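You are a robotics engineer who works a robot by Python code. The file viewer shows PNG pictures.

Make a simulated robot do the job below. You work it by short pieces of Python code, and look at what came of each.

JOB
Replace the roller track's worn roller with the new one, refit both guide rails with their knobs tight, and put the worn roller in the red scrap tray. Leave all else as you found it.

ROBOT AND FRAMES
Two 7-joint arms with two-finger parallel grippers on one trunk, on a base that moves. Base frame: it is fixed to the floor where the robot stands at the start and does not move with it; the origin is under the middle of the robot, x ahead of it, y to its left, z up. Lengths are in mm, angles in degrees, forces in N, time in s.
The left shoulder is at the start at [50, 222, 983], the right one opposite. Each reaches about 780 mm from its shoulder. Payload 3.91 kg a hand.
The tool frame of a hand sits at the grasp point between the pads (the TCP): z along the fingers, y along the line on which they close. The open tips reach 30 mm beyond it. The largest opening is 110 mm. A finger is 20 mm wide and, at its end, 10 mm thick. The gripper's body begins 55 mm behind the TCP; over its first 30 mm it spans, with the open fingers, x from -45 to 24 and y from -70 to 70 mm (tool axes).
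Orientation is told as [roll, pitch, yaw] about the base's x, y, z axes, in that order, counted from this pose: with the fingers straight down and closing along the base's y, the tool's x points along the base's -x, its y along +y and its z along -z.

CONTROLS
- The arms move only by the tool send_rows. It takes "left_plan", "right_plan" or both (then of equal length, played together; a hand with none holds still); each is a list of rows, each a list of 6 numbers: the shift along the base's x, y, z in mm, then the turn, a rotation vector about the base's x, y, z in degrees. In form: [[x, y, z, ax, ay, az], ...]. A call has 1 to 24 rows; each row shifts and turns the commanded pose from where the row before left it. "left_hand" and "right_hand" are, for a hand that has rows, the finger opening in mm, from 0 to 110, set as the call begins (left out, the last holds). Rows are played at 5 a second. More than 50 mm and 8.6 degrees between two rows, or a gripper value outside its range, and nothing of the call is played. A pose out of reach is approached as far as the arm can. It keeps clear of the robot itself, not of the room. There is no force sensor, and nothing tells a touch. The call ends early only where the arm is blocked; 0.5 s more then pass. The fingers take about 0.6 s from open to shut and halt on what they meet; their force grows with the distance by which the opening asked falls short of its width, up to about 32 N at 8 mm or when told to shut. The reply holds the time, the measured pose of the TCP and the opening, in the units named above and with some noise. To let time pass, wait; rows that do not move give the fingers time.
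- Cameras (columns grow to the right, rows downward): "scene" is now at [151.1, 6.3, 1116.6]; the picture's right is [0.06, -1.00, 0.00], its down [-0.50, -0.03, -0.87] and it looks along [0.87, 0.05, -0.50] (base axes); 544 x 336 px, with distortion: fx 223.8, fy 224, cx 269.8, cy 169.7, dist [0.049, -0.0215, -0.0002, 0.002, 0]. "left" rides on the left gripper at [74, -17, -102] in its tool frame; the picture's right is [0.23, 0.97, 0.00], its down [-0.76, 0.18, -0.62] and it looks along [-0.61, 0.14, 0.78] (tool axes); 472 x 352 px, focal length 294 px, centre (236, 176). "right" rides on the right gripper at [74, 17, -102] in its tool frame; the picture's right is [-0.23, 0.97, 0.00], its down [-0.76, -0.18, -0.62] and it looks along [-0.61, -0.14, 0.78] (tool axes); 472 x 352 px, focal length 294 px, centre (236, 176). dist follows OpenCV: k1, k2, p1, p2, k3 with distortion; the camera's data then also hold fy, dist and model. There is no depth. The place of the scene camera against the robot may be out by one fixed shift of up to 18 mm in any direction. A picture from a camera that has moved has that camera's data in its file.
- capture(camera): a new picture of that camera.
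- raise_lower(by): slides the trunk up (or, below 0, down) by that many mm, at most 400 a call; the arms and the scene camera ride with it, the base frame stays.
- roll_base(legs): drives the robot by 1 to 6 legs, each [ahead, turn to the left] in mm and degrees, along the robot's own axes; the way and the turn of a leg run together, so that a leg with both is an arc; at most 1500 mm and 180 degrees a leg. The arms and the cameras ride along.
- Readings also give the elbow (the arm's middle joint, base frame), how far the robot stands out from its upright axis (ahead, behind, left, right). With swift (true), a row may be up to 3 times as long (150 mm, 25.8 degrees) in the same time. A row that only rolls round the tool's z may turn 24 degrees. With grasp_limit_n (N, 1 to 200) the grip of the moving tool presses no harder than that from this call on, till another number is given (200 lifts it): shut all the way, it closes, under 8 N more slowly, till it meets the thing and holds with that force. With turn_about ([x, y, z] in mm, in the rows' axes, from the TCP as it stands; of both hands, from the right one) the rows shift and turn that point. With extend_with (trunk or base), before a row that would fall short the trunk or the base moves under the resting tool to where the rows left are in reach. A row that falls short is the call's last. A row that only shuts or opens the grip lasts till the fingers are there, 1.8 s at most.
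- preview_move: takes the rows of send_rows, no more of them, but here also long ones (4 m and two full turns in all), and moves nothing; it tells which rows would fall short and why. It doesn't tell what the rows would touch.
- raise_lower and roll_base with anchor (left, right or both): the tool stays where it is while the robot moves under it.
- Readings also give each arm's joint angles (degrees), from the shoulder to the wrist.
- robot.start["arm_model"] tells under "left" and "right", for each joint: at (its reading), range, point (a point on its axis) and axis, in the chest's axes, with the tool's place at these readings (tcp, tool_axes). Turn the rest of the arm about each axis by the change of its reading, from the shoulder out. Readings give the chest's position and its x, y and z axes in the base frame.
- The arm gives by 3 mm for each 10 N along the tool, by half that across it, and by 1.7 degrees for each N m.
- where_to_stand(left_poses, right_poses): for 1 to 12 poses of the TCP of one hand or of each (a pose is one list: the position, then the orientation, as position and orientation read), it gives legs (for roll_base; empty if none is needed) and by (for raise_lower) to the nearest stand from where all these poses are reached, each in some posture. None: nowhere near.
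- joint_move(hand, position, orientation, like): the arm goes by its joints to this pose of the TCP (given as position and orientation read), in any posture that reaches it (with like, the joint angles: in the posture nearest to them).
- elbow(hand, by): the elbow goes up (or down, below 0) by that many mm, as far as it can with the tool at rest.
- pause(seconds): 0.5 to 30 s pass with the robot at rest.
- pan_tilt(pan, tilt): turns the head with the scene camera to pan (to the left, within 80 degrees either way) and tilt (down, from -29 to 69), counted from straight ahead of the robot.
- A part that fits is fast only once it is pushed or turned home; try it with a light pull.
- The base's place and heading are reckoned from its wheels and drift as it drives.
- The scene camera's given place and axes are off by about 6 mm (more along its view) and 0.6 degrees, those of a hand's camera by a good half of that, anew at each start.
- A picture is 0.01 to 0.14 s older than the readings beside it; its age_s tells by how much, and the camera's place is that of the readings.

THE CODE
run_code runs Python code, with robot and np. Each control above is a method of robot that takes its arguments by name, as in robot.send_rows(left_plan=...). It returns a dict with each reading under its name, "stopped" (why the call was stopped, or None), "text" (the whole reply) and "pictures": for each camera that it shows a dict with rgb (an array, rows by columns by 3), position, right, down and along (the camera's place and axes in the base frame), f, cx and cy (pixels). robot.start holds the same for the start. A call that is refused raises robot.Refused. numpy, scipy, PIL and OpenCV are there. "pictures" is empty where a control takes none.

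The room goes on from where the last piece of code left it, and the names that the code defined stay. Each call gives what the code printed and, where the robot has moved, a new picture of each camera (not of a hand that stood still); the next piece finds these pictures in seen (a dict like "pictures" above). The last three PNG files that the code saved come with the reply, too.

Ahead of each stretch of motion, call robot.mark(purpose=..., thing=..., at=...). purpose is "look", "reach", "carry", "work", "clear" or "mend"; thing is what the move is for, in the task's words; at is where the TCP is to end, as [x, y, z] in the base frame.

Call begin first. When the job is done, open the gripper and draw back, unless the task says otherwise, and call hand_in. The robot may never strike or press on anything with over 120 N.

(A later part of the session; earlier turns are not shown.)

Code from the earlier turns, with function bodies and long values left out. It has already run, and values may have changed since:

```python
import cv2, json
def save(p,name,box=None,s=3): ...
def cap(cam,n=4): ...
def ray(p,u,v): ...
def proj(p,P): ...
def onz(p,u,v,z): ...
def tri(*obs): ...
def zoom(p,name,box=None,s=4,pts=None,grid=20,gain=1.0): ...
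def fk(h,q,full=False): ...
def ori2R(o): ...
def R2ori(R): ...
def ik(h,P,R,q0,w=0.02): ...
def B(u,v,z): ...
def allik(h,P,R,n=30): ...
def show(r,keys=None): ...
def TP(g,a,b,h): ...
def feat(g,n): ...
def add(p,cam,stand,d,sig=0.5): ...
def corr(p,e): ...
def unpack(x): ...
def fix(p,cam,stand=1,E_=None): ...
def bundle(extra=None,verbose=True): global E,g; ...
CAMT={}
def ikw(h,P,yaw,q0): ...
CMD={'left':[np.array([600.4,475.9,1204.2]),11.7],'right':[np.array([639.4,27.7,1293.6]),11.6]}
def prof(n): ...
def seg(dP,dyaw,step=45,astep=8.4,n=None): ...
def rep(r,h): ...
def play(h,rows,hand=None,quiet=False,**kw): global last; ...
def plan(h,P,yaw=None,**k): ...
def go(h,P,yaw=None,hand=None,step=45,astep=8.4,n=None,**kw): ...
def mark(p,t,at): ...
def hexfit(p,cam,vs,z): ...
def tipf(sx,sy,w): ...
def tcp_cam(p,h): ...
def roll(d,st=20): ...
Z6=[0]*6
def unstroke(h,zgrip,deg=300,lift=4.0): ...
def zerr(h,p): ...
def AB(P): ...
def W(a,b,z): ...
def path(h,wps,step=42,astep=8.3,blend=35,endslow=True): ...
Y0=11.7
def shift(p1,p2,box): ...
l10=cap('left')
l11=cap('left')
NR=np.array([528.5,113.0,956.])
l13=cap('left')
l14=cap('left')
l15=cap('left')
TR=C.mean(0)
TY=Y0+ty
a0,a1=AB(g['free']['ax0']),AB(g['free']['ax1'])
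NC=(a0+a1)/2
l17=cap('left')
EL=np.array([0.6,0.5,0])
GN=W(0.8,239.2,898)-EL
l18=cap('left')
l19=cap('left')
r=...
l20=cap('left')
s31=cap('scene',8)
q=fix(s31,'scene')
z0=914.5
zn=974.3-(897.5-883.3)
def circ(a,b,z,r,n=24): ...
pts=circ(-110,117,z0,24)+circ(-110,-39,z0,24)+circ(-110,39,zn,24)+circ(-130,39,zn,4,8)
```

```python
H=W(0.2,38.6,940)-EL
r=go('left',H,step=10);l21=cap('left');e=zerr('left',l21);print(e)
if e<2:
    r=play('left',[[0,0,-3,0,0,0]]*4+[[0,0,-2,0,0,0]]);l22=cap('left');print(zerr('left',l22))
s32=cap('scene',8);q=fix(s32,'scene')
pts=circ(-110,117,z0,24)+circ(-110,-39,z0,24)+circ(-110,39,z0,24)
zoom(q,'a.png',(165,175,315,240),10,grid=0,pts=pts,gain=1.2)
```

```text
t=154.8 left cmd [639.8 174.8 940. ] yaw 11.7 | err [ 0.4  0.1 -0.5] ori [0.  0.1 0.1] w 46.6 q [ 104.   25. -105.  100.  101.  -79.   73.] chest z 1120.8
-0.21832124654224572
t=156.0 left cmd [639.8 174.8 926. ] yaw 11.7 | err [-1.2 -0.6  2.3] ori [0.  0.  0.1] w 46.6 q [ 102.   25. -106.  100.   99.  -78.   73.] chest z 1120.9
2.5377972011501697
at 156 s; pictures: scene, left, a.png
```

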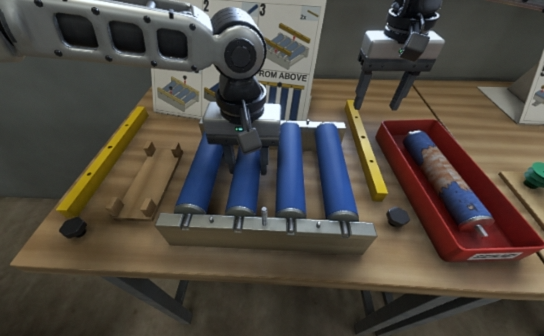

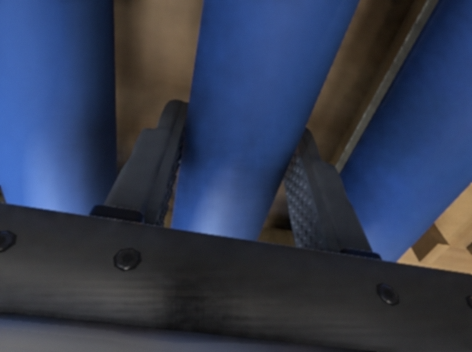

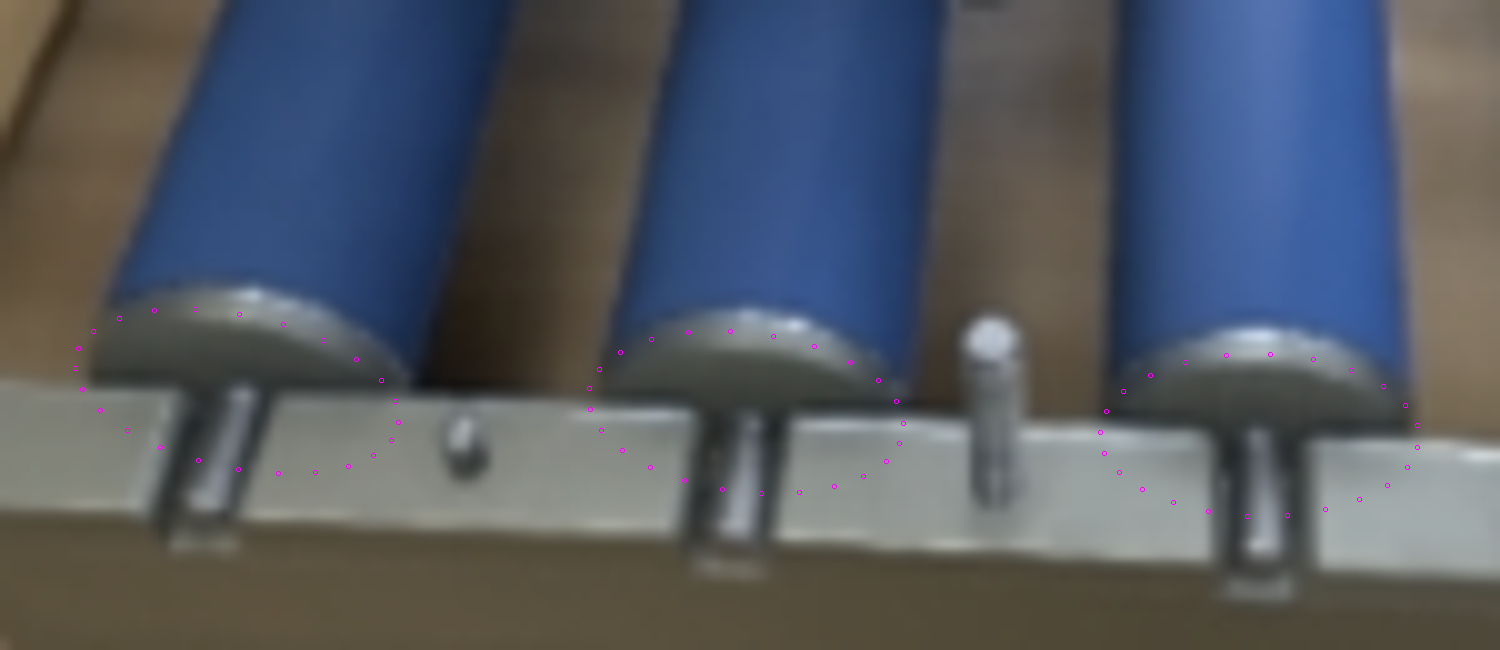

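```python
mark('clear','new roller',np.r_[H[:2],1000])
r=play('left',[Z6]+plan('left',np.r_[H[:2],1005],step=30),hand=62)
l23=cap('left')
mark('reach','near guide rail',W(70,352,886.5))
r=play('left',path('left',[(W(70,352,995),Y0),(W(70,352,935),Y0)],blend=45),hand=38)
l24=cap('left');s33=cap('scene',8);q=fix(s33,'scene')
pts=sum([circ(a,b,z0,24) for a in (-110,110) for b in (117,39,-39,-117)],[])
zoom(q,'a.png',(150,110,390,250),6.5,grid=0,pts=pts,gain=1.2)
zoom(l23,'b.png',None,3,grid=0)
```

```text
t=157.7 left cmd [ 639.8  174.8 1005. ] yaw 11.7 | err [0.1 0.6 1. ] ori [0.  0.1 0.1] w 61.9 q [ 109.   26. -100.   98.  107.  -86.   71.] chest z 1121.5
t=160.5 left cmd [645.4 496.3 935. ] yaw 11.7 | err [ 0.5  0.5 -0.4] ori [0.  0.1 0.1] w 37.6 q [ 102.   58. -108.   80.   98.  -84.   21.] chest z 1121.8
at 160 s; pictures: scene, left, a.png, b.png
```

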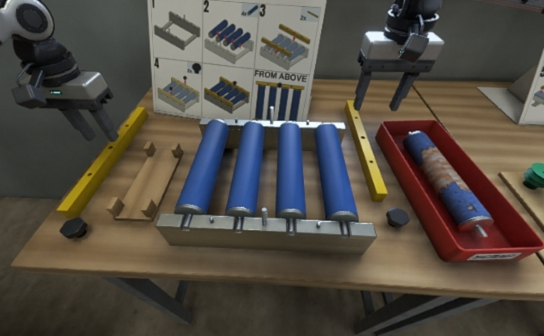

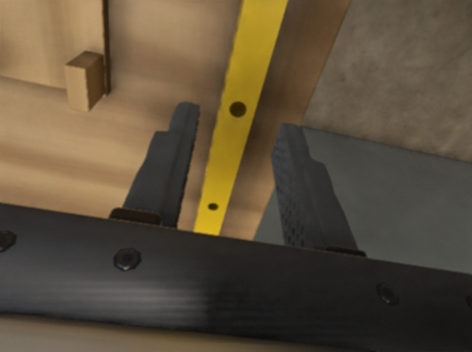

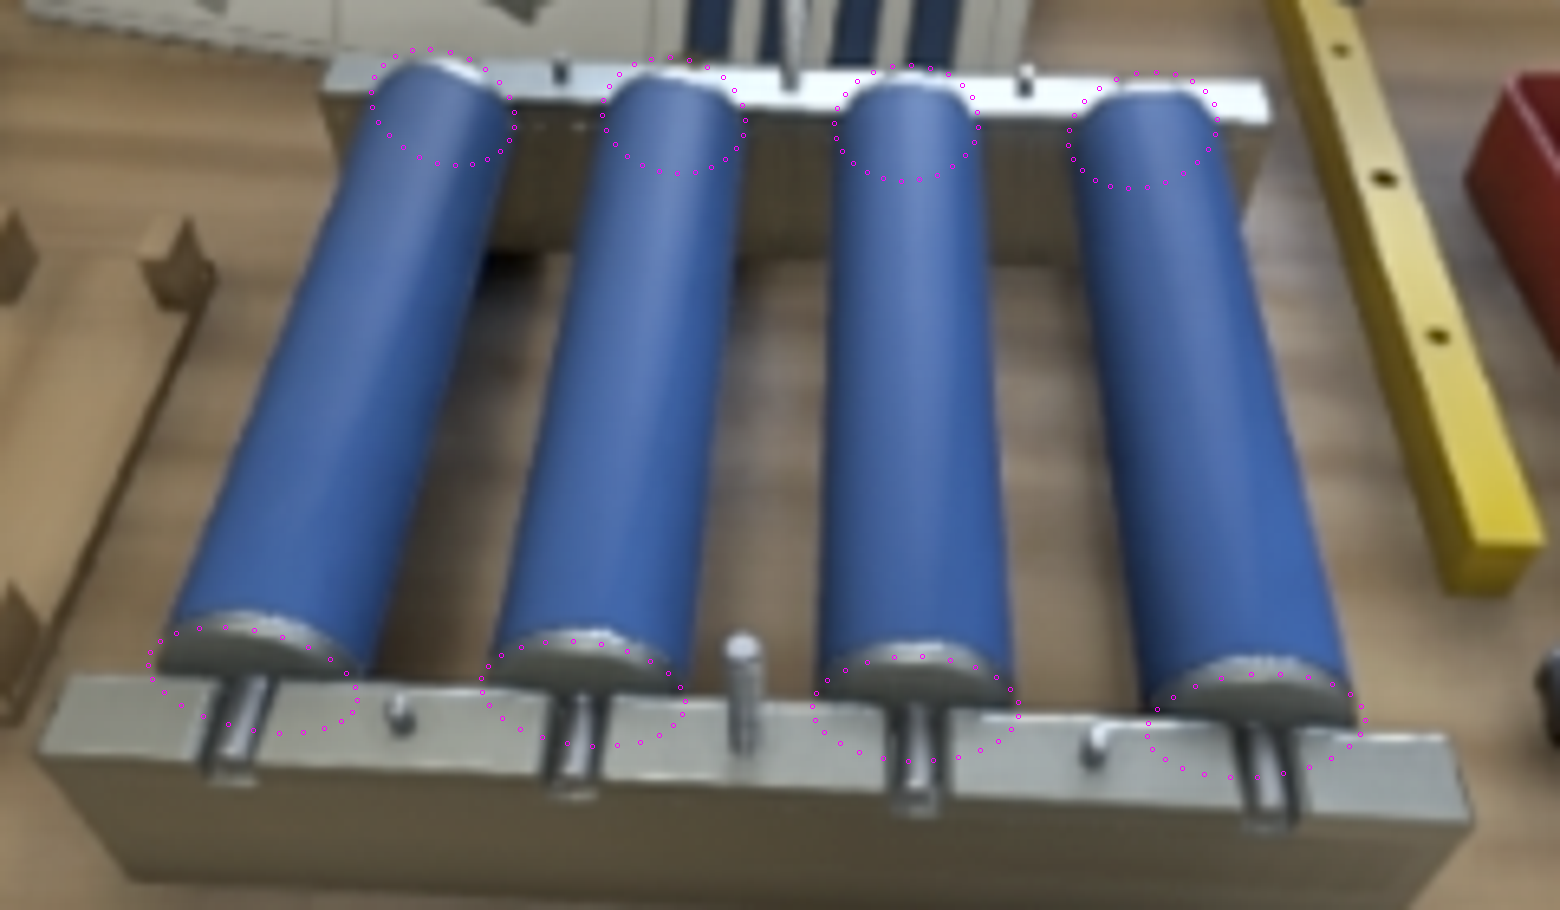

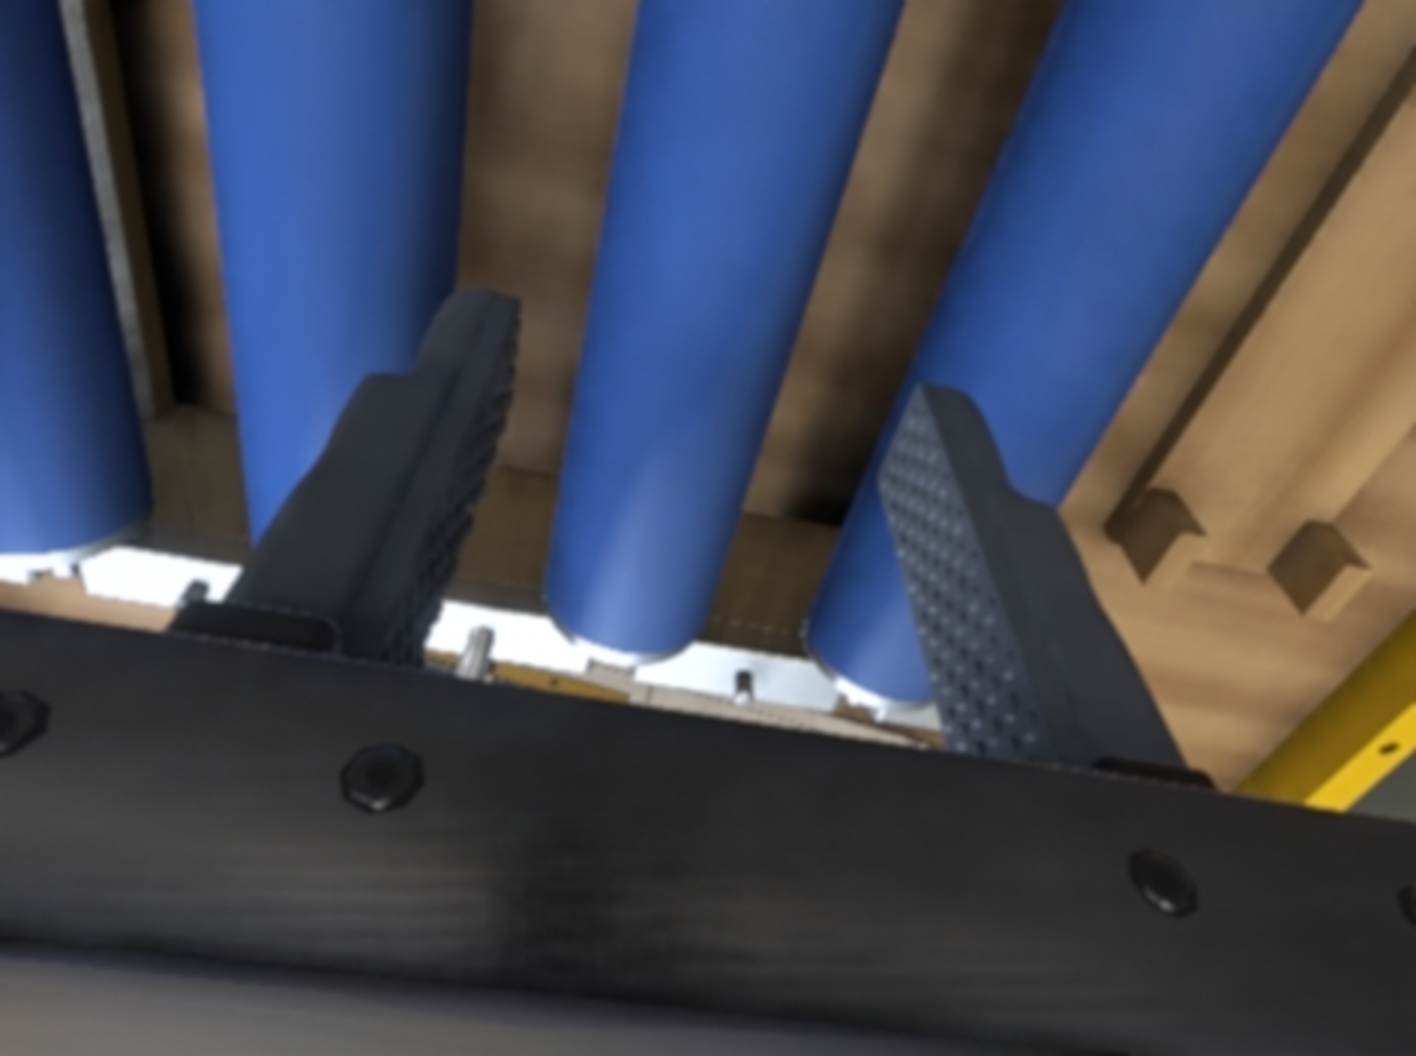

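```python
def hole(p,u,v,R=14):
    a=p['rgb'].astype(float);y=a[...,0]+a[...,1]
    y=cv2.resize(y[v-R:v+R+1,u-R:u+R+1],None,fx=8,fy=8,interpolation=cv2.INTER_CUBIC)
    c=np.array([(R+.5)*8-.5]*2)
    for it in range(3):
        pts=[]
        for t in np.linspace(0,2*np.pi,48,endpoint=False):
            rr=np.arange(5*8,13*8);xs=c[0]+rr*np.cos(t);ys=c[1]+rr*np.sin(t)
            val=cv2.remap(np.log(y+20).astype(np.float32),xs[None].astype(np.float32),ys[None].astype(np.float32),cv2.INTER_LINEAR,borderMode=cv2.BORDER_REPLICATE)[0]
            k=np.argmax(np.convolve(np.diff(val),np.ones(5),'same'));pts.append([xs[k],ys[k]])
        el=cv2.fitEllipse(np.array(pts,np.float32));c=np.array(el[0])
    return ((c+.5)/8-.5+[u-R,v-R]).round(2).tolist(),(np.array(el[1])/8).round(1).tolist()
r=go('left',W(70,352,886.6),step=15)
r=play('left',[Z6],hand=0);l25=cap('left')
for p in (l13,l14,l15,l25): print(hole(p,237,158))
zoom(l13,'a.png',(190,110,290,210),8,grid=10,gain=1.5)
zoom(l25,'b.png',(190,110,290,210),8,grid=10,gain=1.5)
```

```text
t=161.9 left cmd [645.4 496.3 886.6] yaw 11.7 | err [-0.4  0.5  0.2] ori [0.  0.1 0.1] w 37.6 q [  96.   57. -109.   80.   96.  -78.   21.] chest z 1121.8
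t=162.5 left cmd [645.4 496.3 886.6] yaw 11.7 | err [-0.6  0.7  0.1] ori [0.  0.1 0.1] w 18.6 q [  96.   58. -109.   80.   96.  -78.   21.] chest z 1121.8
([236.59, 157.95], [16.2, 20.5])
([236.31, 158.04], [17.0, 21.4])
([236.46, 157.95], [17.7, 21.0])
([235.96, 157.81], [17.4, 21.5])
at 163 s; pictures: scene, left, a.png, b.png
```

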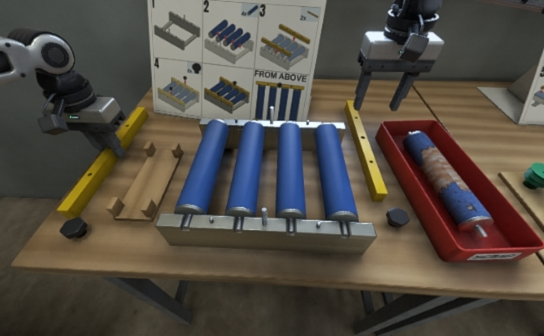

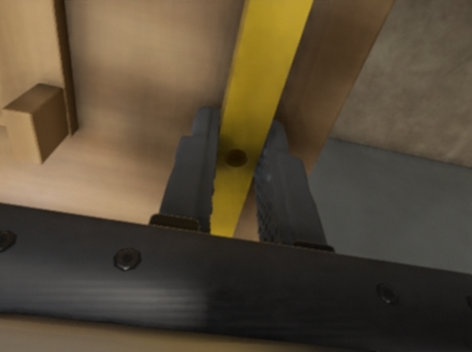

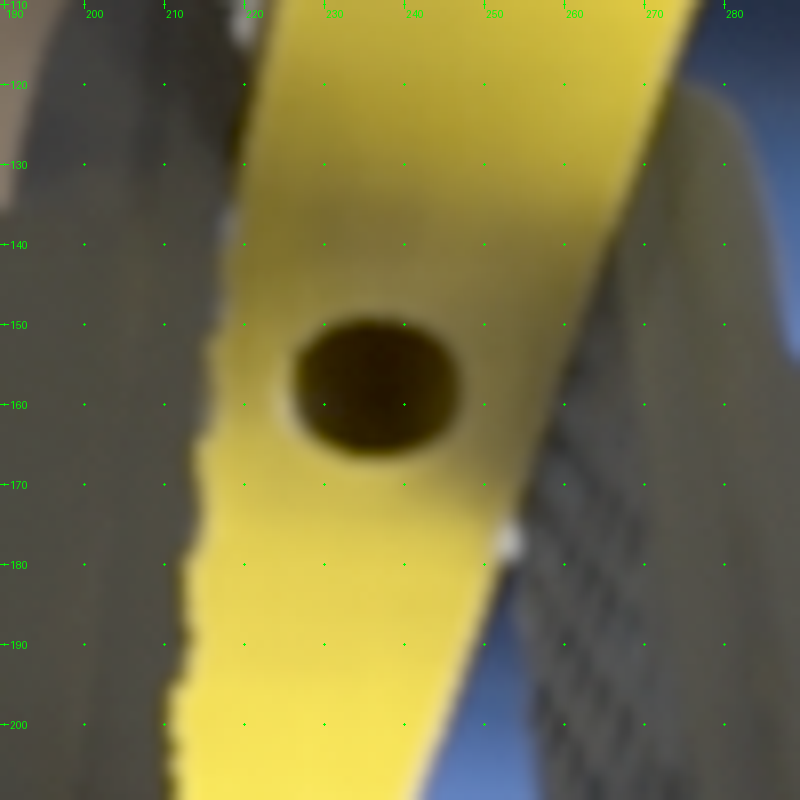

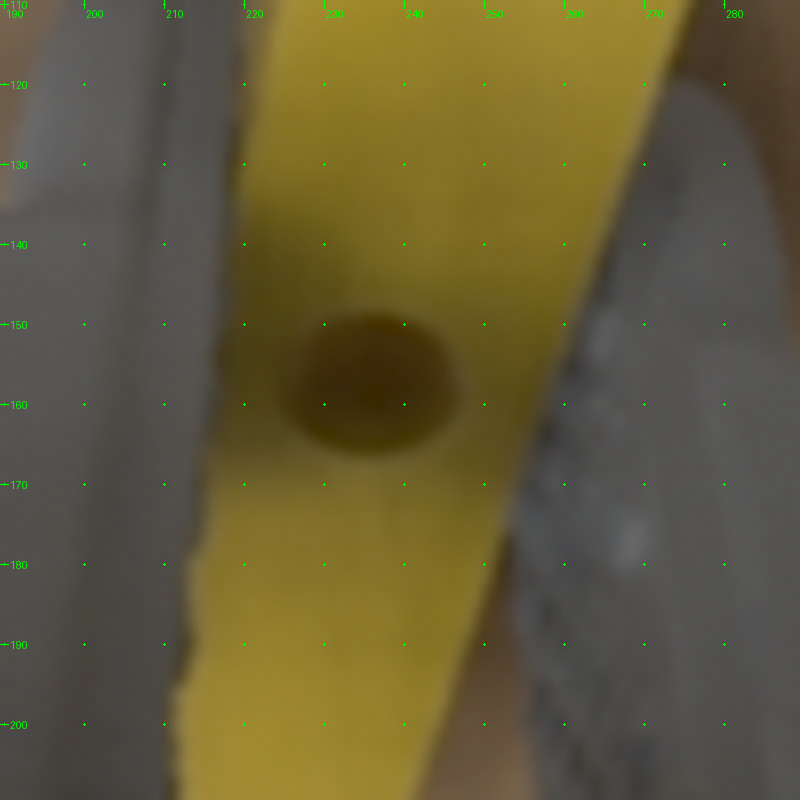

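```python
mark('carry','near guide rail',NR)
r=play('left',path('left',[(W(70,352,1015),Y0),(np.r_[NR[:2],1021],-78.3)],blend=30))
l26=cap('left');s34=cap('scene')
print(tcp_cam(l13,'left')[0],tcp_cam(l26,'left')[0])
print(hole(l26,237,158),shift(l13,l26,(310,5,460,110)),shift(l13,l26,(165,0,235,90)),shift(l13,l26,(370,150,472,250)))
zoom(l13,'a.png',(140,0,400,150),5,grid=10,gain=1.3)
zoom(l26,'b.png',(140,0,400,150),5,grid=10,gain=1.3)
zoom(s34,'c.png',(110,130,420,270),5,grid=10,gain=1.3)
```

```text
t=166.3 left cmd [ 528.5  113.  1021. ] yaw -78.3 | err [-1.5 -0.3  0.1] ori [0.1 0.3 0.2] w 18.8 q [111.  22. -91. 119. 110. -87.   6.] chest z 1121.6
[ 527.9  112.3 1022. ] [ 528.2  113.1 1020.9]
([236.51, 157.75], [16.0, 20.5]) ([-1.2999999523162842, 1.8600000143051147], 0.787) ([-0.23999999463558197, 1.0800000429153442], 0.984) ([-0.30000001192092896, -0.20999999344348907], 0.997)
at 166 s; pictures: scene, left, a.png, b.png, c.png
```

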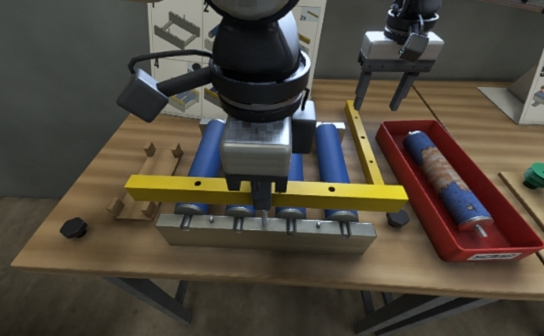

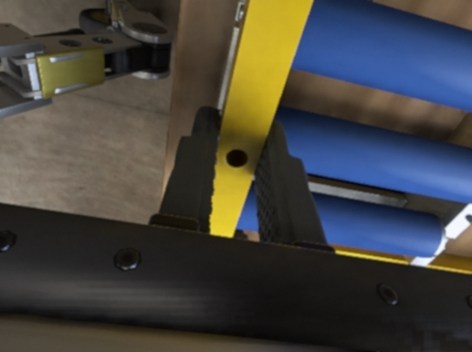

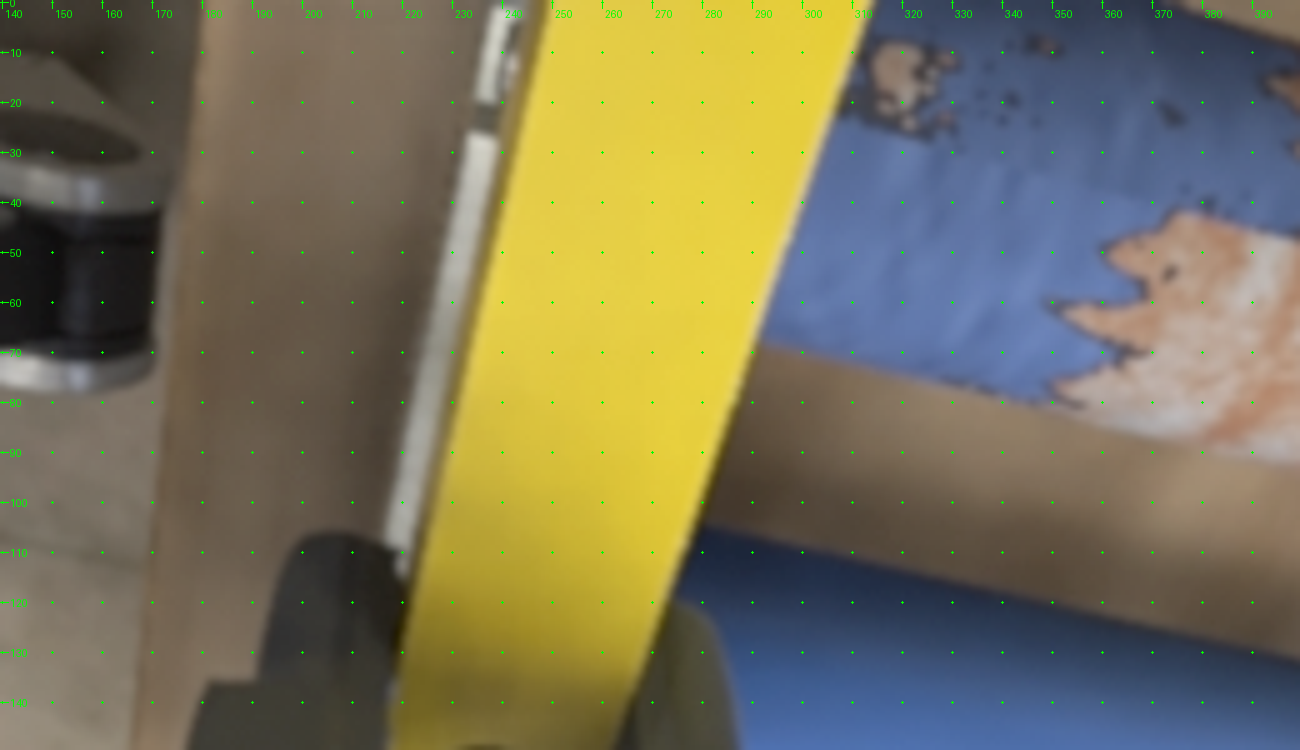

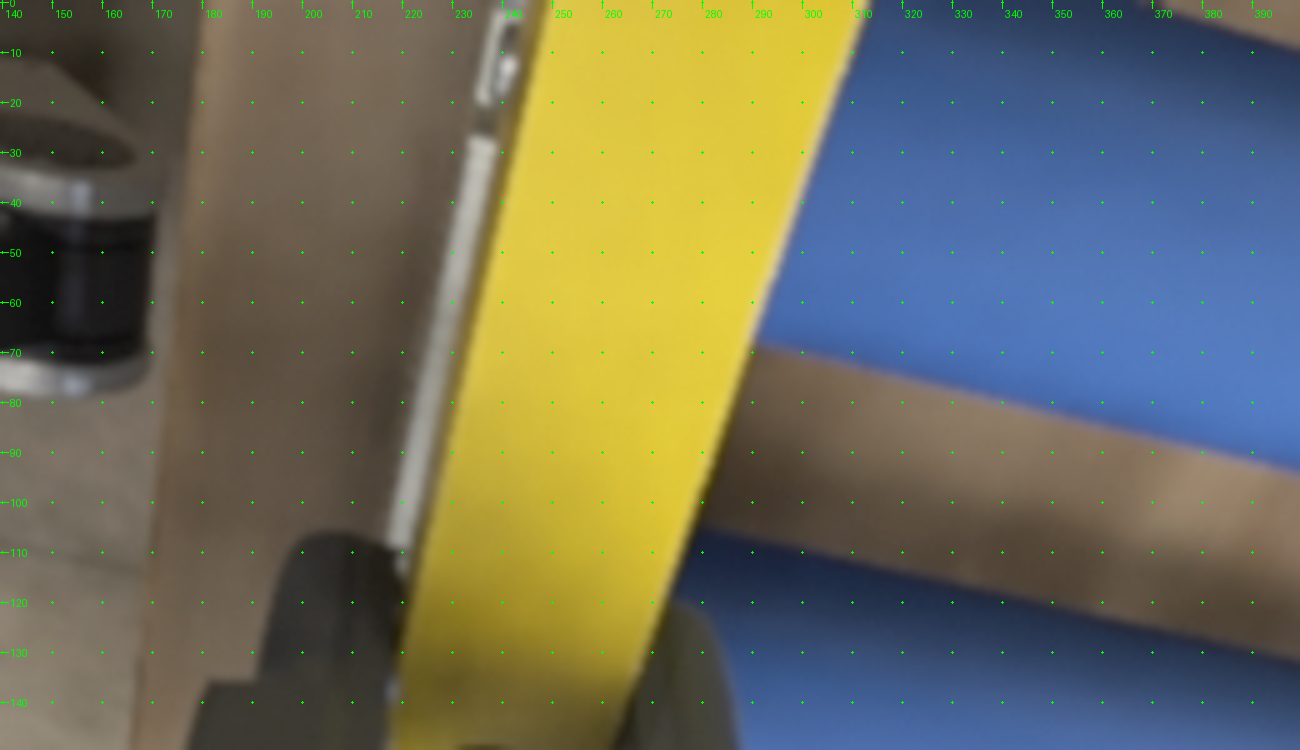

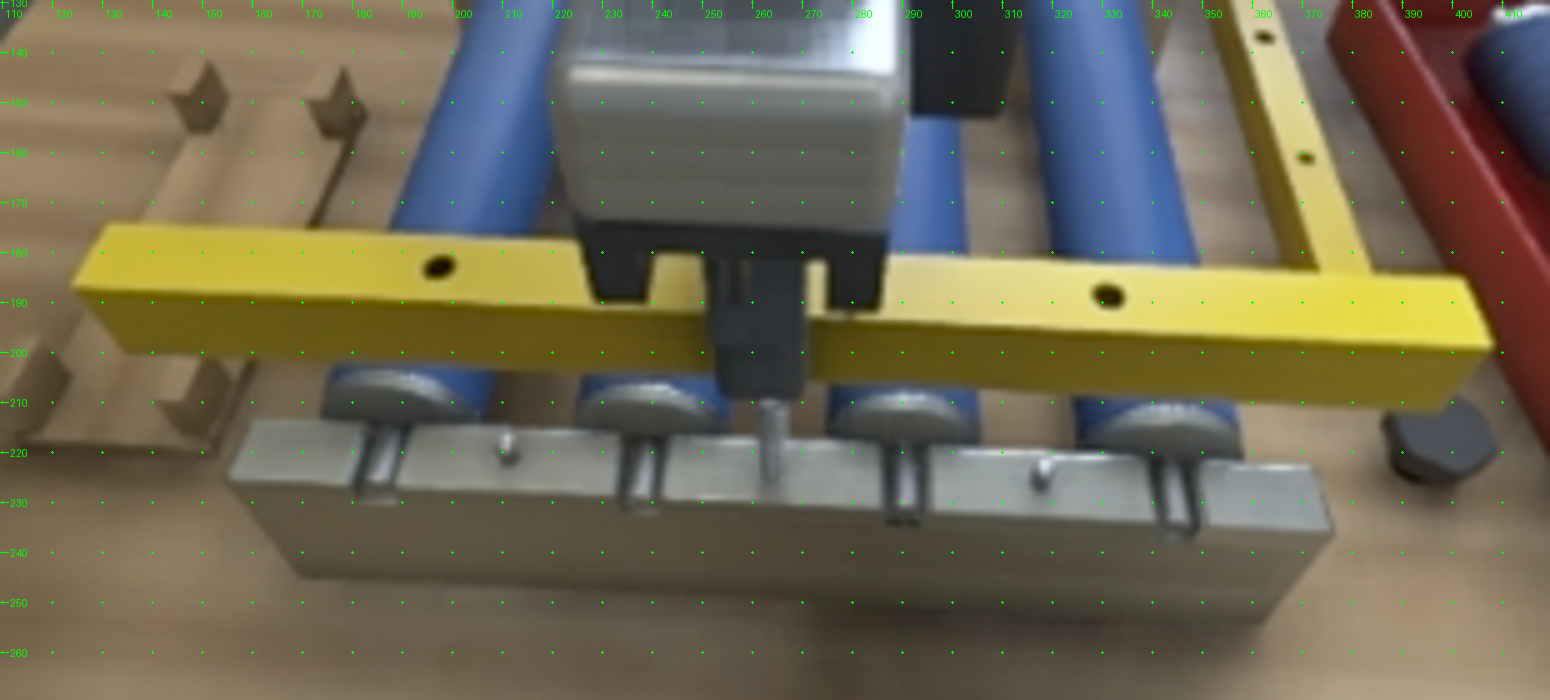

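```python
r=go('left',np.r_[NR[:2],1002],step=8)
l27=cap('left',6);s35=cap('scene')
def toolpt(h,u,v,depth):
    q=corr(CAMT[h],E[h]);o,d=ray(q,u,v);return o+d*(depth-o[2])/d[2]
def edges(p,v,u0,u1):
    a=p['rgb'][v-1:v+2,u0:u1].astype(float).mean(0);return a
for v in (40,60,80,100):
    a=edges(l27,v,212,245);print(v,a[:,2].round().astype(int).tolist())
zoom(l27,'a.png',(190,0,320,130),8,grid=10,gain=1.3)
zoom(l11,'b.png',(190,0,320,130),8,grid=10,gain=1.3)
```

```text
t=167.4 left cmd [ 528.5  113.  1002. ] yaw -78.3 | err [-1.1  0.2 -0.7] ori [0.  0.2 0.2] w 18.8 q [109.  22. -94. 120. 107. -84.   7.] chest z 1121.3
40 [61, 61, 62, 61, 61, 60, 59, 58, 57, 56, 54, 52, 51, 50, 51, 52, 51, 50, 52, 57, 69, 97, 128, 136, 109, 72, 46, 34, 41, 56, 57, 51, 49]
60 [46, 45, 44, 42, 41, 39, 38, 36, 35, 34, 34, 34, 36, 39, 44, 50, 67, 102, 131, 128, 98, 68, 51, 46, 54, 58, 53, 48, 47, 47, 47, 47, 46]
80 [38, 38, 36, 34, 33, 33, 33, 34, 34, 40, 47, 54, 69, 87, 94, 86, 70, 54, 42, 45, 55, 52, 46, 44, 43, 42, 41, 41, 41, 40, 40, 40, 40]
100 [33, 32, 32, 33, 34, 39, 46, 56, 79, 105, 111, 92, 64, 46, 41, 45, 46, 42, 38, 36, 36, 35, 36, 35, 35, 35, 35, 35, 35, 35, 35, 34, 34]
at 167 s; pictures: scene, left, a.png, b.png
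```

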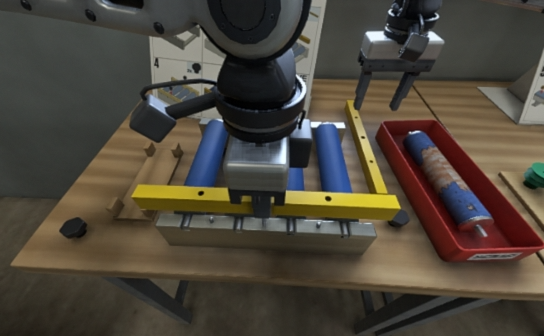

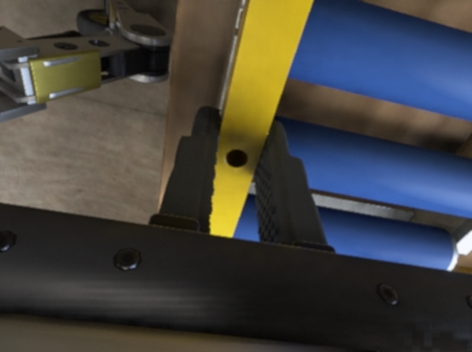

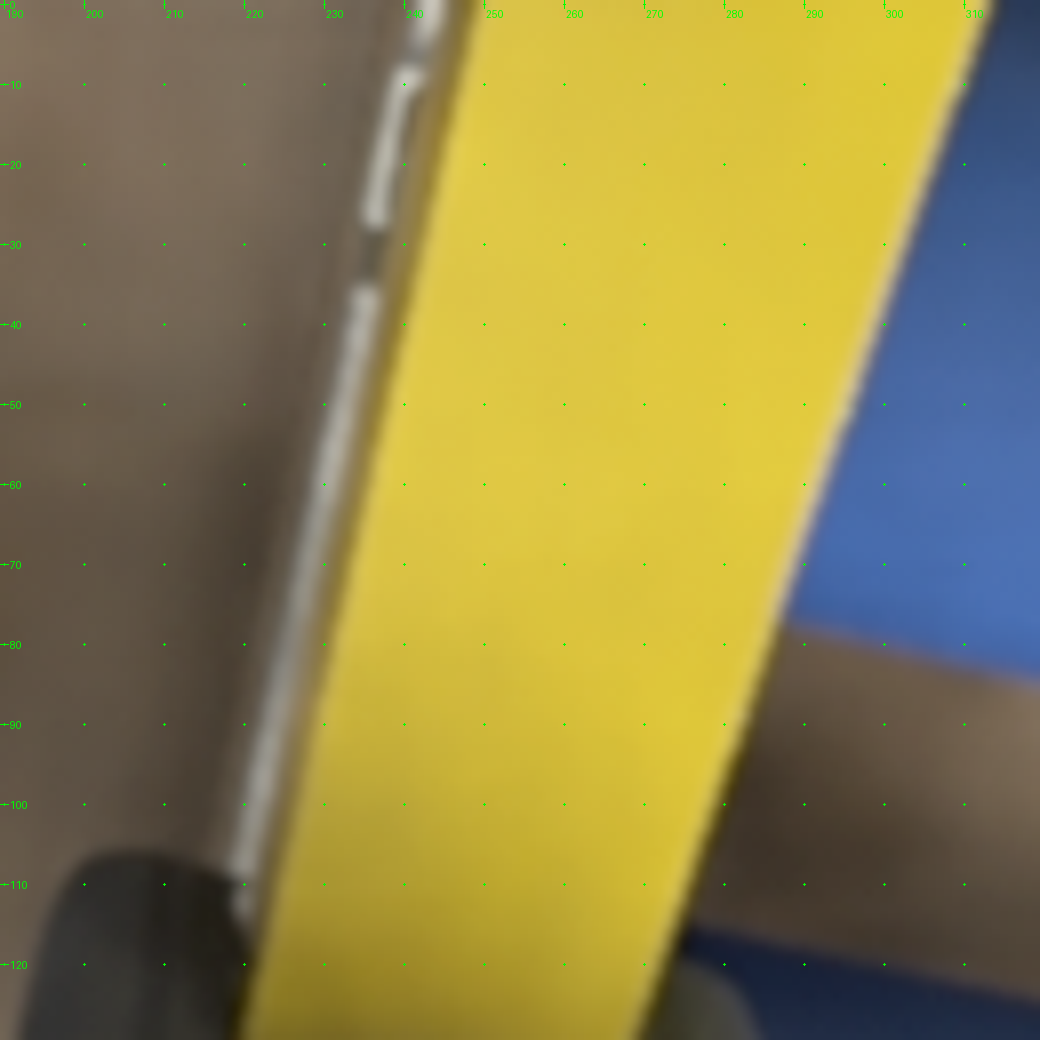

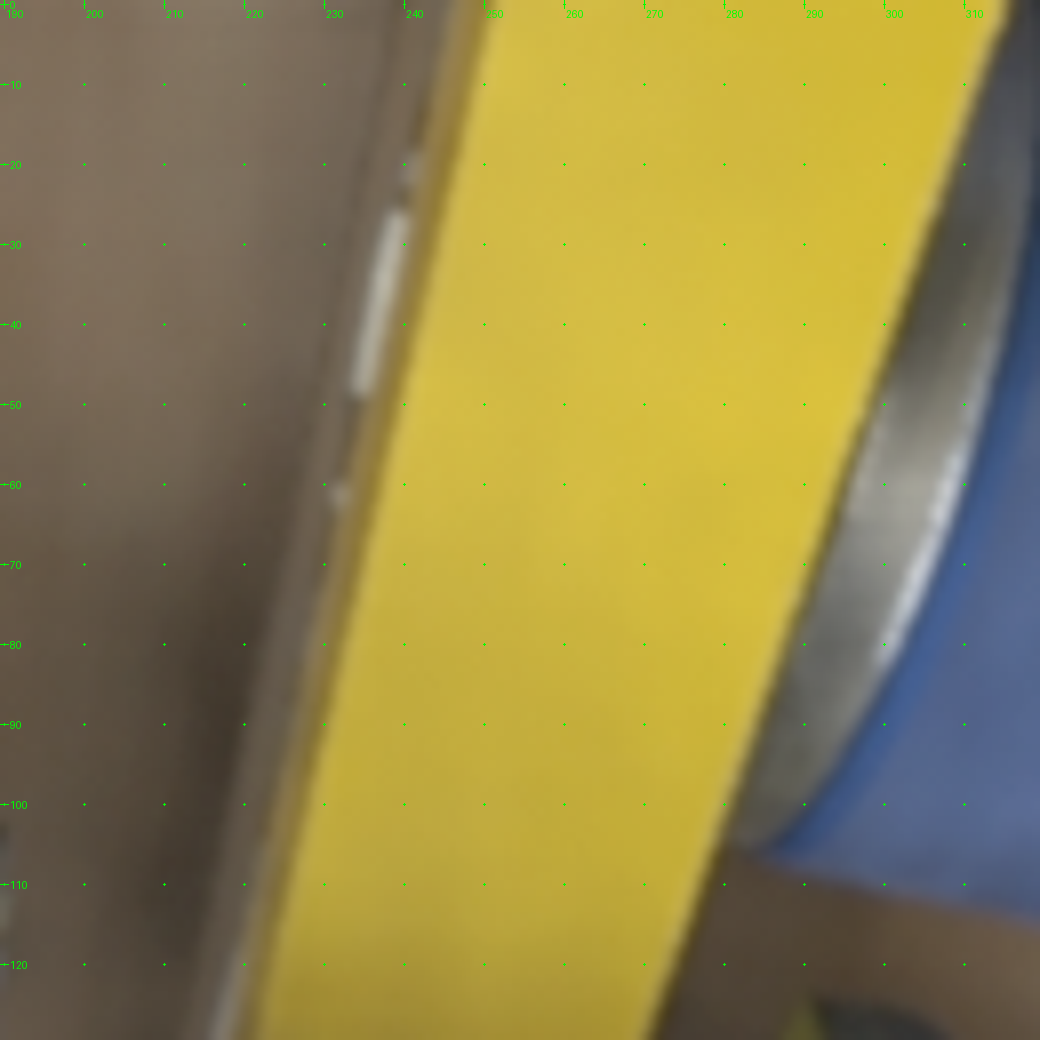

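```python
for n,u,v,d in [('now plate',233.0,40,81),('now plate',228.7,60,81),('now plate',219.6,100,81),('now rail',240.5,40,9.5),('now rail',226.6,100,9.5),
  ('seated plate',234.7,40,36),('seated plate',215.8,125,36),('seated rail',241.8,40,9.5),('seated rail',227.8,100,9.5),
  ('now slot',234.5,36,81),('seated slot',231.5,60,36),('now hole',236.5,157.8,9.5),('seated hole',237.3,157.7,9.5)]:
    print(n,toolpt('left',u,v,d).round(2).tolist())
for v in (40,60,80,100):
    print(v,edges(l10,v,212,245)[:,2].round().astype(int).tolist())
print(shift(l10,l27,(300,95,472,250)),shift(l10,l27,(0,0,170,100)))
```

```text
now plate [28.16, -8.7, 81.0]
now plate [16.95, -8.8, 81.0]
now plate [-8.55, -9.33, 81.0]
now rail [45.47, -9.31, 9.5]
now rail [23.62, -9.54, 9.5]
seated plate [38.86, -9.93, 36.0]
seated plate [-2.17, -10.46, 36.0]
seated rail [45.57, -8.88, 9.5]
seated rail [23.72, -9.1, 9.5]
now slot [30.38, -8.33, 81.0]
seated slot [30.61, -9.51, 36.0]
now hole [-1.5, 0.06, 9.5]
seated hole [-1.37, 0.39, 9.5]
40 [63, 62, 63, 62, 62, 62, 60, 59, 58, 57, 55, 53, 52, 51, 51, 52, 53, 56, 62, 64, 60, 57, 56, 57, 63, 61, 56, 53, 52, 52, 52, 52, 52]
60 [47, 46, 44, 43, 42, 41, 39, 38, 37, 37, 37, 38, 40, 46, 52, 53, 54, 53, 50, 51, 57, 54, 49, 48, 50, 50, 50, 50, 50, 50, 51, 51, 51]
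80 [39, 38, 35, 34, 33, 33, 34, 34, 37, 43, 49, 50, 49, 49, 47, 47, 48, 45, 43, 43, 43, 42, 42, 42, 42, 42, 42, 42, 42, 43, 42, 43, 42]
100 [36, 34, 34, 34, 37, 41, 45, 46, 46, 47, 44, 40, 37, 35, 34, 34, 33, 32, 31, 30, 29, 28, 28, 29, 29, 29, 29, 28, 28, 26, 26, 26, 27]
([-3.5799999237060547, -0.9800000190734863], 0.821) ([-0.36000001430511475, 0.7799999713897705], 0.993)
at 167 s; pictures: none, as the robot has not moved
```

```python
ua=np.array([np.cos(np.radians(Y0)),np.sin(np.radians(Y0)),0]);ub=np.array([-ua[1],ua[0],0])
r=play('left',[list(1.3*ua+[0,0,-1])+[0,0,0],[0,0,-2.5,0,0,0],[0,0,-2.5,0,0,0],[0,0,-3,0,0,0],[0,0,-3,0,0,0]])
l28=cap('left');e=zerr('left',l28);print(e,tcp_cam(l28,'left')[0],hole(l28,237,158))
zoom(l28,'a.png',(190,0,320,190),6,grid=10,gain=1.3)
```

```text
t=168.9 left cmd [529.8 113.3 990. ] yaw -78.3 | err [-0.6  0.6  0.9] ori [0.  0.3 0.1] w 18.8 q [108.  22. -95. 121. 106. -84.   7.] chest z 1121.3
0.17808331291439572 [528.2 112.5 989.5] ([236.44, 157.8], [15.9, 20.1])
at 169 s; pictures: scene, left, a.png
```

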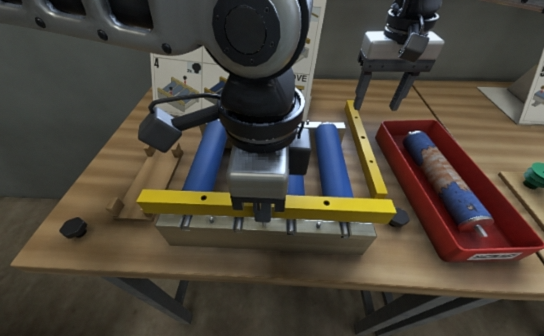

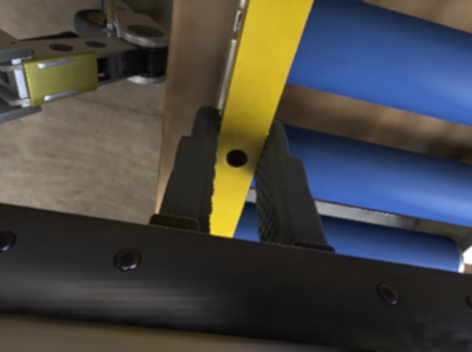

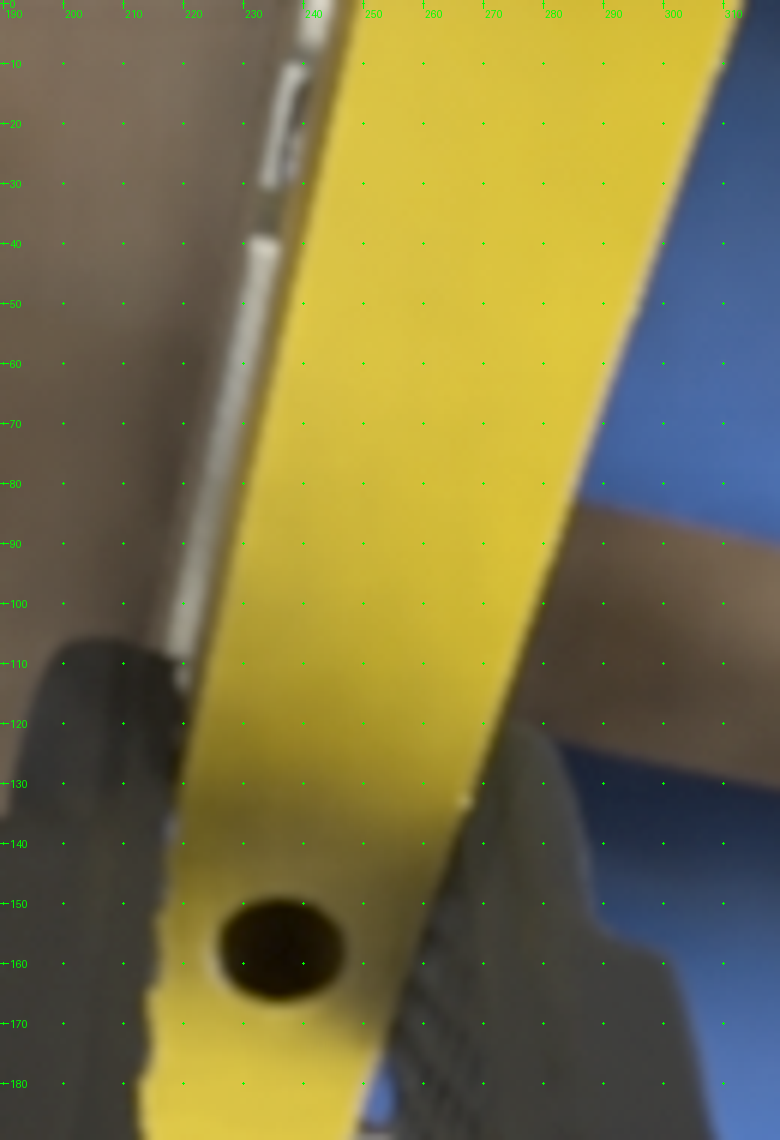

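```python
r=play('left',[[0,0,-x,0,0,0] for x in (4,7,7,4,3,3,3,3,2.5)])
l29=cap('left');e=zerr('left',l29);print(e,tcp_cam(l29,'left')[0],hole(l29,237,158))
s36=cap('scene',6)
zoom(l29,'a.png',(170,90,300,220),7,grid=10,gain=1.3)
zoom(fix(s36,'scene'),'b.png',(130,170,400,265),5.8,grid=0,gain=1.2,pts=[feat(g,n) for n in ['ntFL','ntFR','ntBL','ntBR','nHL','nHR','nmFL','nmFR']])
```

```text
t=170.9 left cmd [529.8 113.3 953.5] yaw -78.3 | err [-1.3  0.6  3.2] ori [0.1 0.1 0.1] w 18.8 q [104.  22. -98. 122. 100. -81.   8.] chest z 1121.5
3.251299230679706 [528.4 112.9 956.8] ([237.24, 158.28], [21.2, 22.3])
at 171 s; pictures: scene, left, a.png, b.png
```

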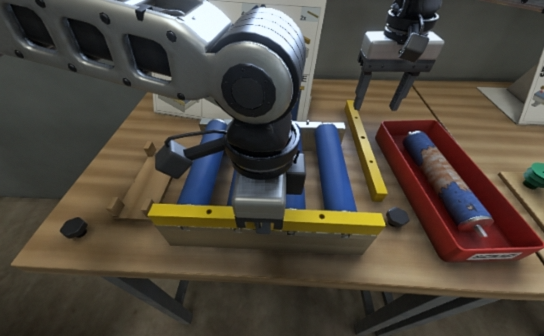

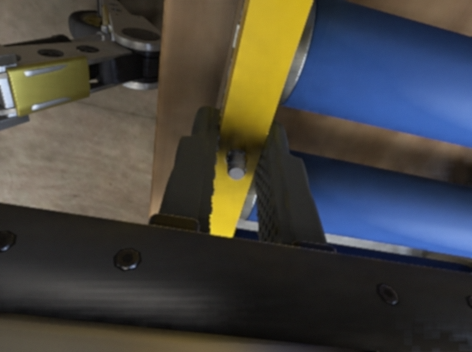

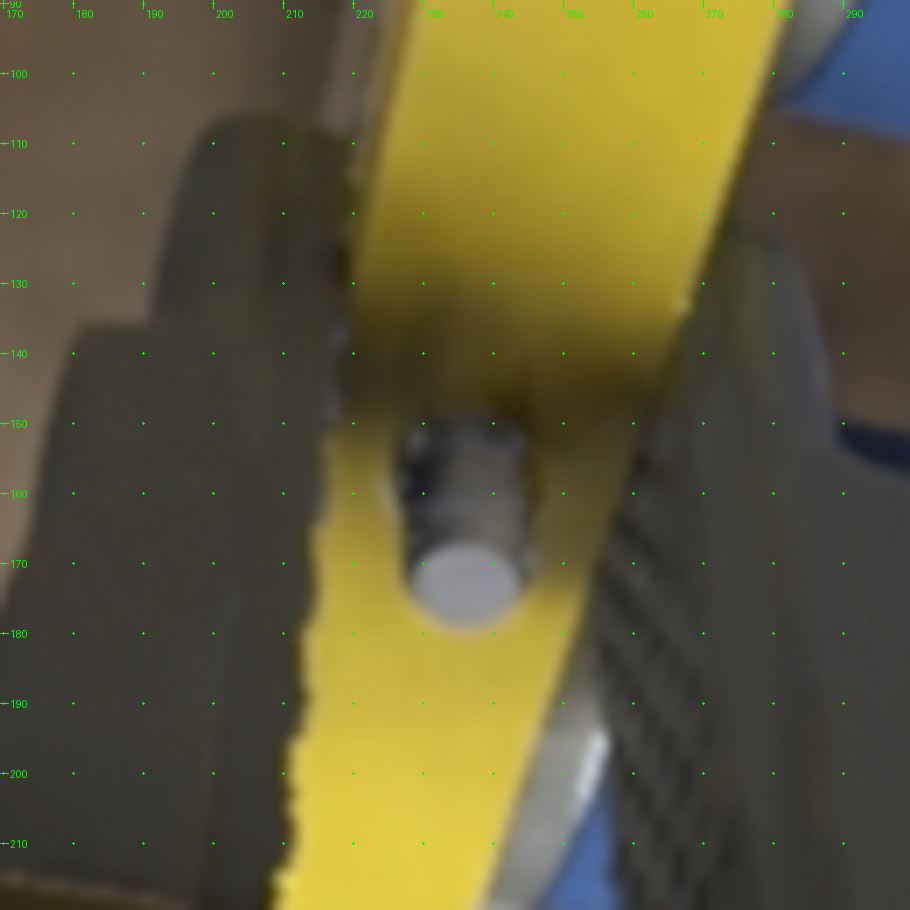

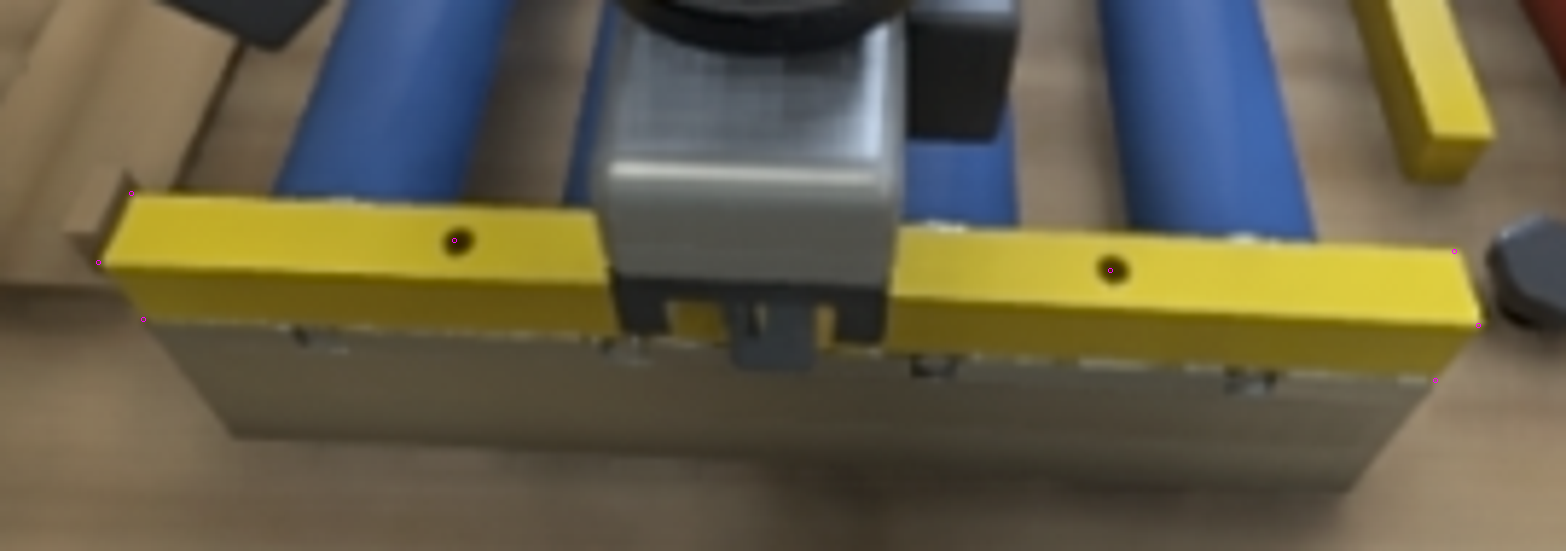

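```python
NRend=CMD['left'][0].copy()
mark('clear','near guide rail',np.r_[NRend[:2],1020])
play('left',[Z6],hand=46,quiet=True)
mark('reach','near guide rail knob',W(-115,320,887))
r=play('left',path('left',[(np.r_[NRend[:2],1025],-78.3),(W(-115,320,1010),71.7),(W(-115,320,945),71.7)],blend=35))
l30=cap('left')
mark('reach','far guide rail',W(135,-213,887))
r=go('right',W(135,-213,935),hand=38,step=20);r27=cap('right');print(hole(r27,234,110))
s37=cap('scene',6)
zoom(fix(s37,'scene'),'a.png',(130,170,400,265),5.8,grid=0,gain=1.2)
```

```text
t=176.7 left cmd [470.7 427.6 945. ] yaw 71.7 | err [-0.   1.4  0.9] ori [-0.1  0.1  0.1] w 45.8 q [ 111.   89. -109.  128.   92.  -92.  100.] chest z 1123.1
t=177.9 right cmd [823.3 -43.9 935. ] yaw 11.7 | err [ 1.9 -0.1 -0.6] ori [-0.1  0.1 -0.1] w 38.1 q [  98.   27. -106.   66.  -78.   82. -143.] chest z 1123.1
([233.22, 108.71], [14.2, 15.6])
at 178 s; pictures: scene, right, left, a.png
```

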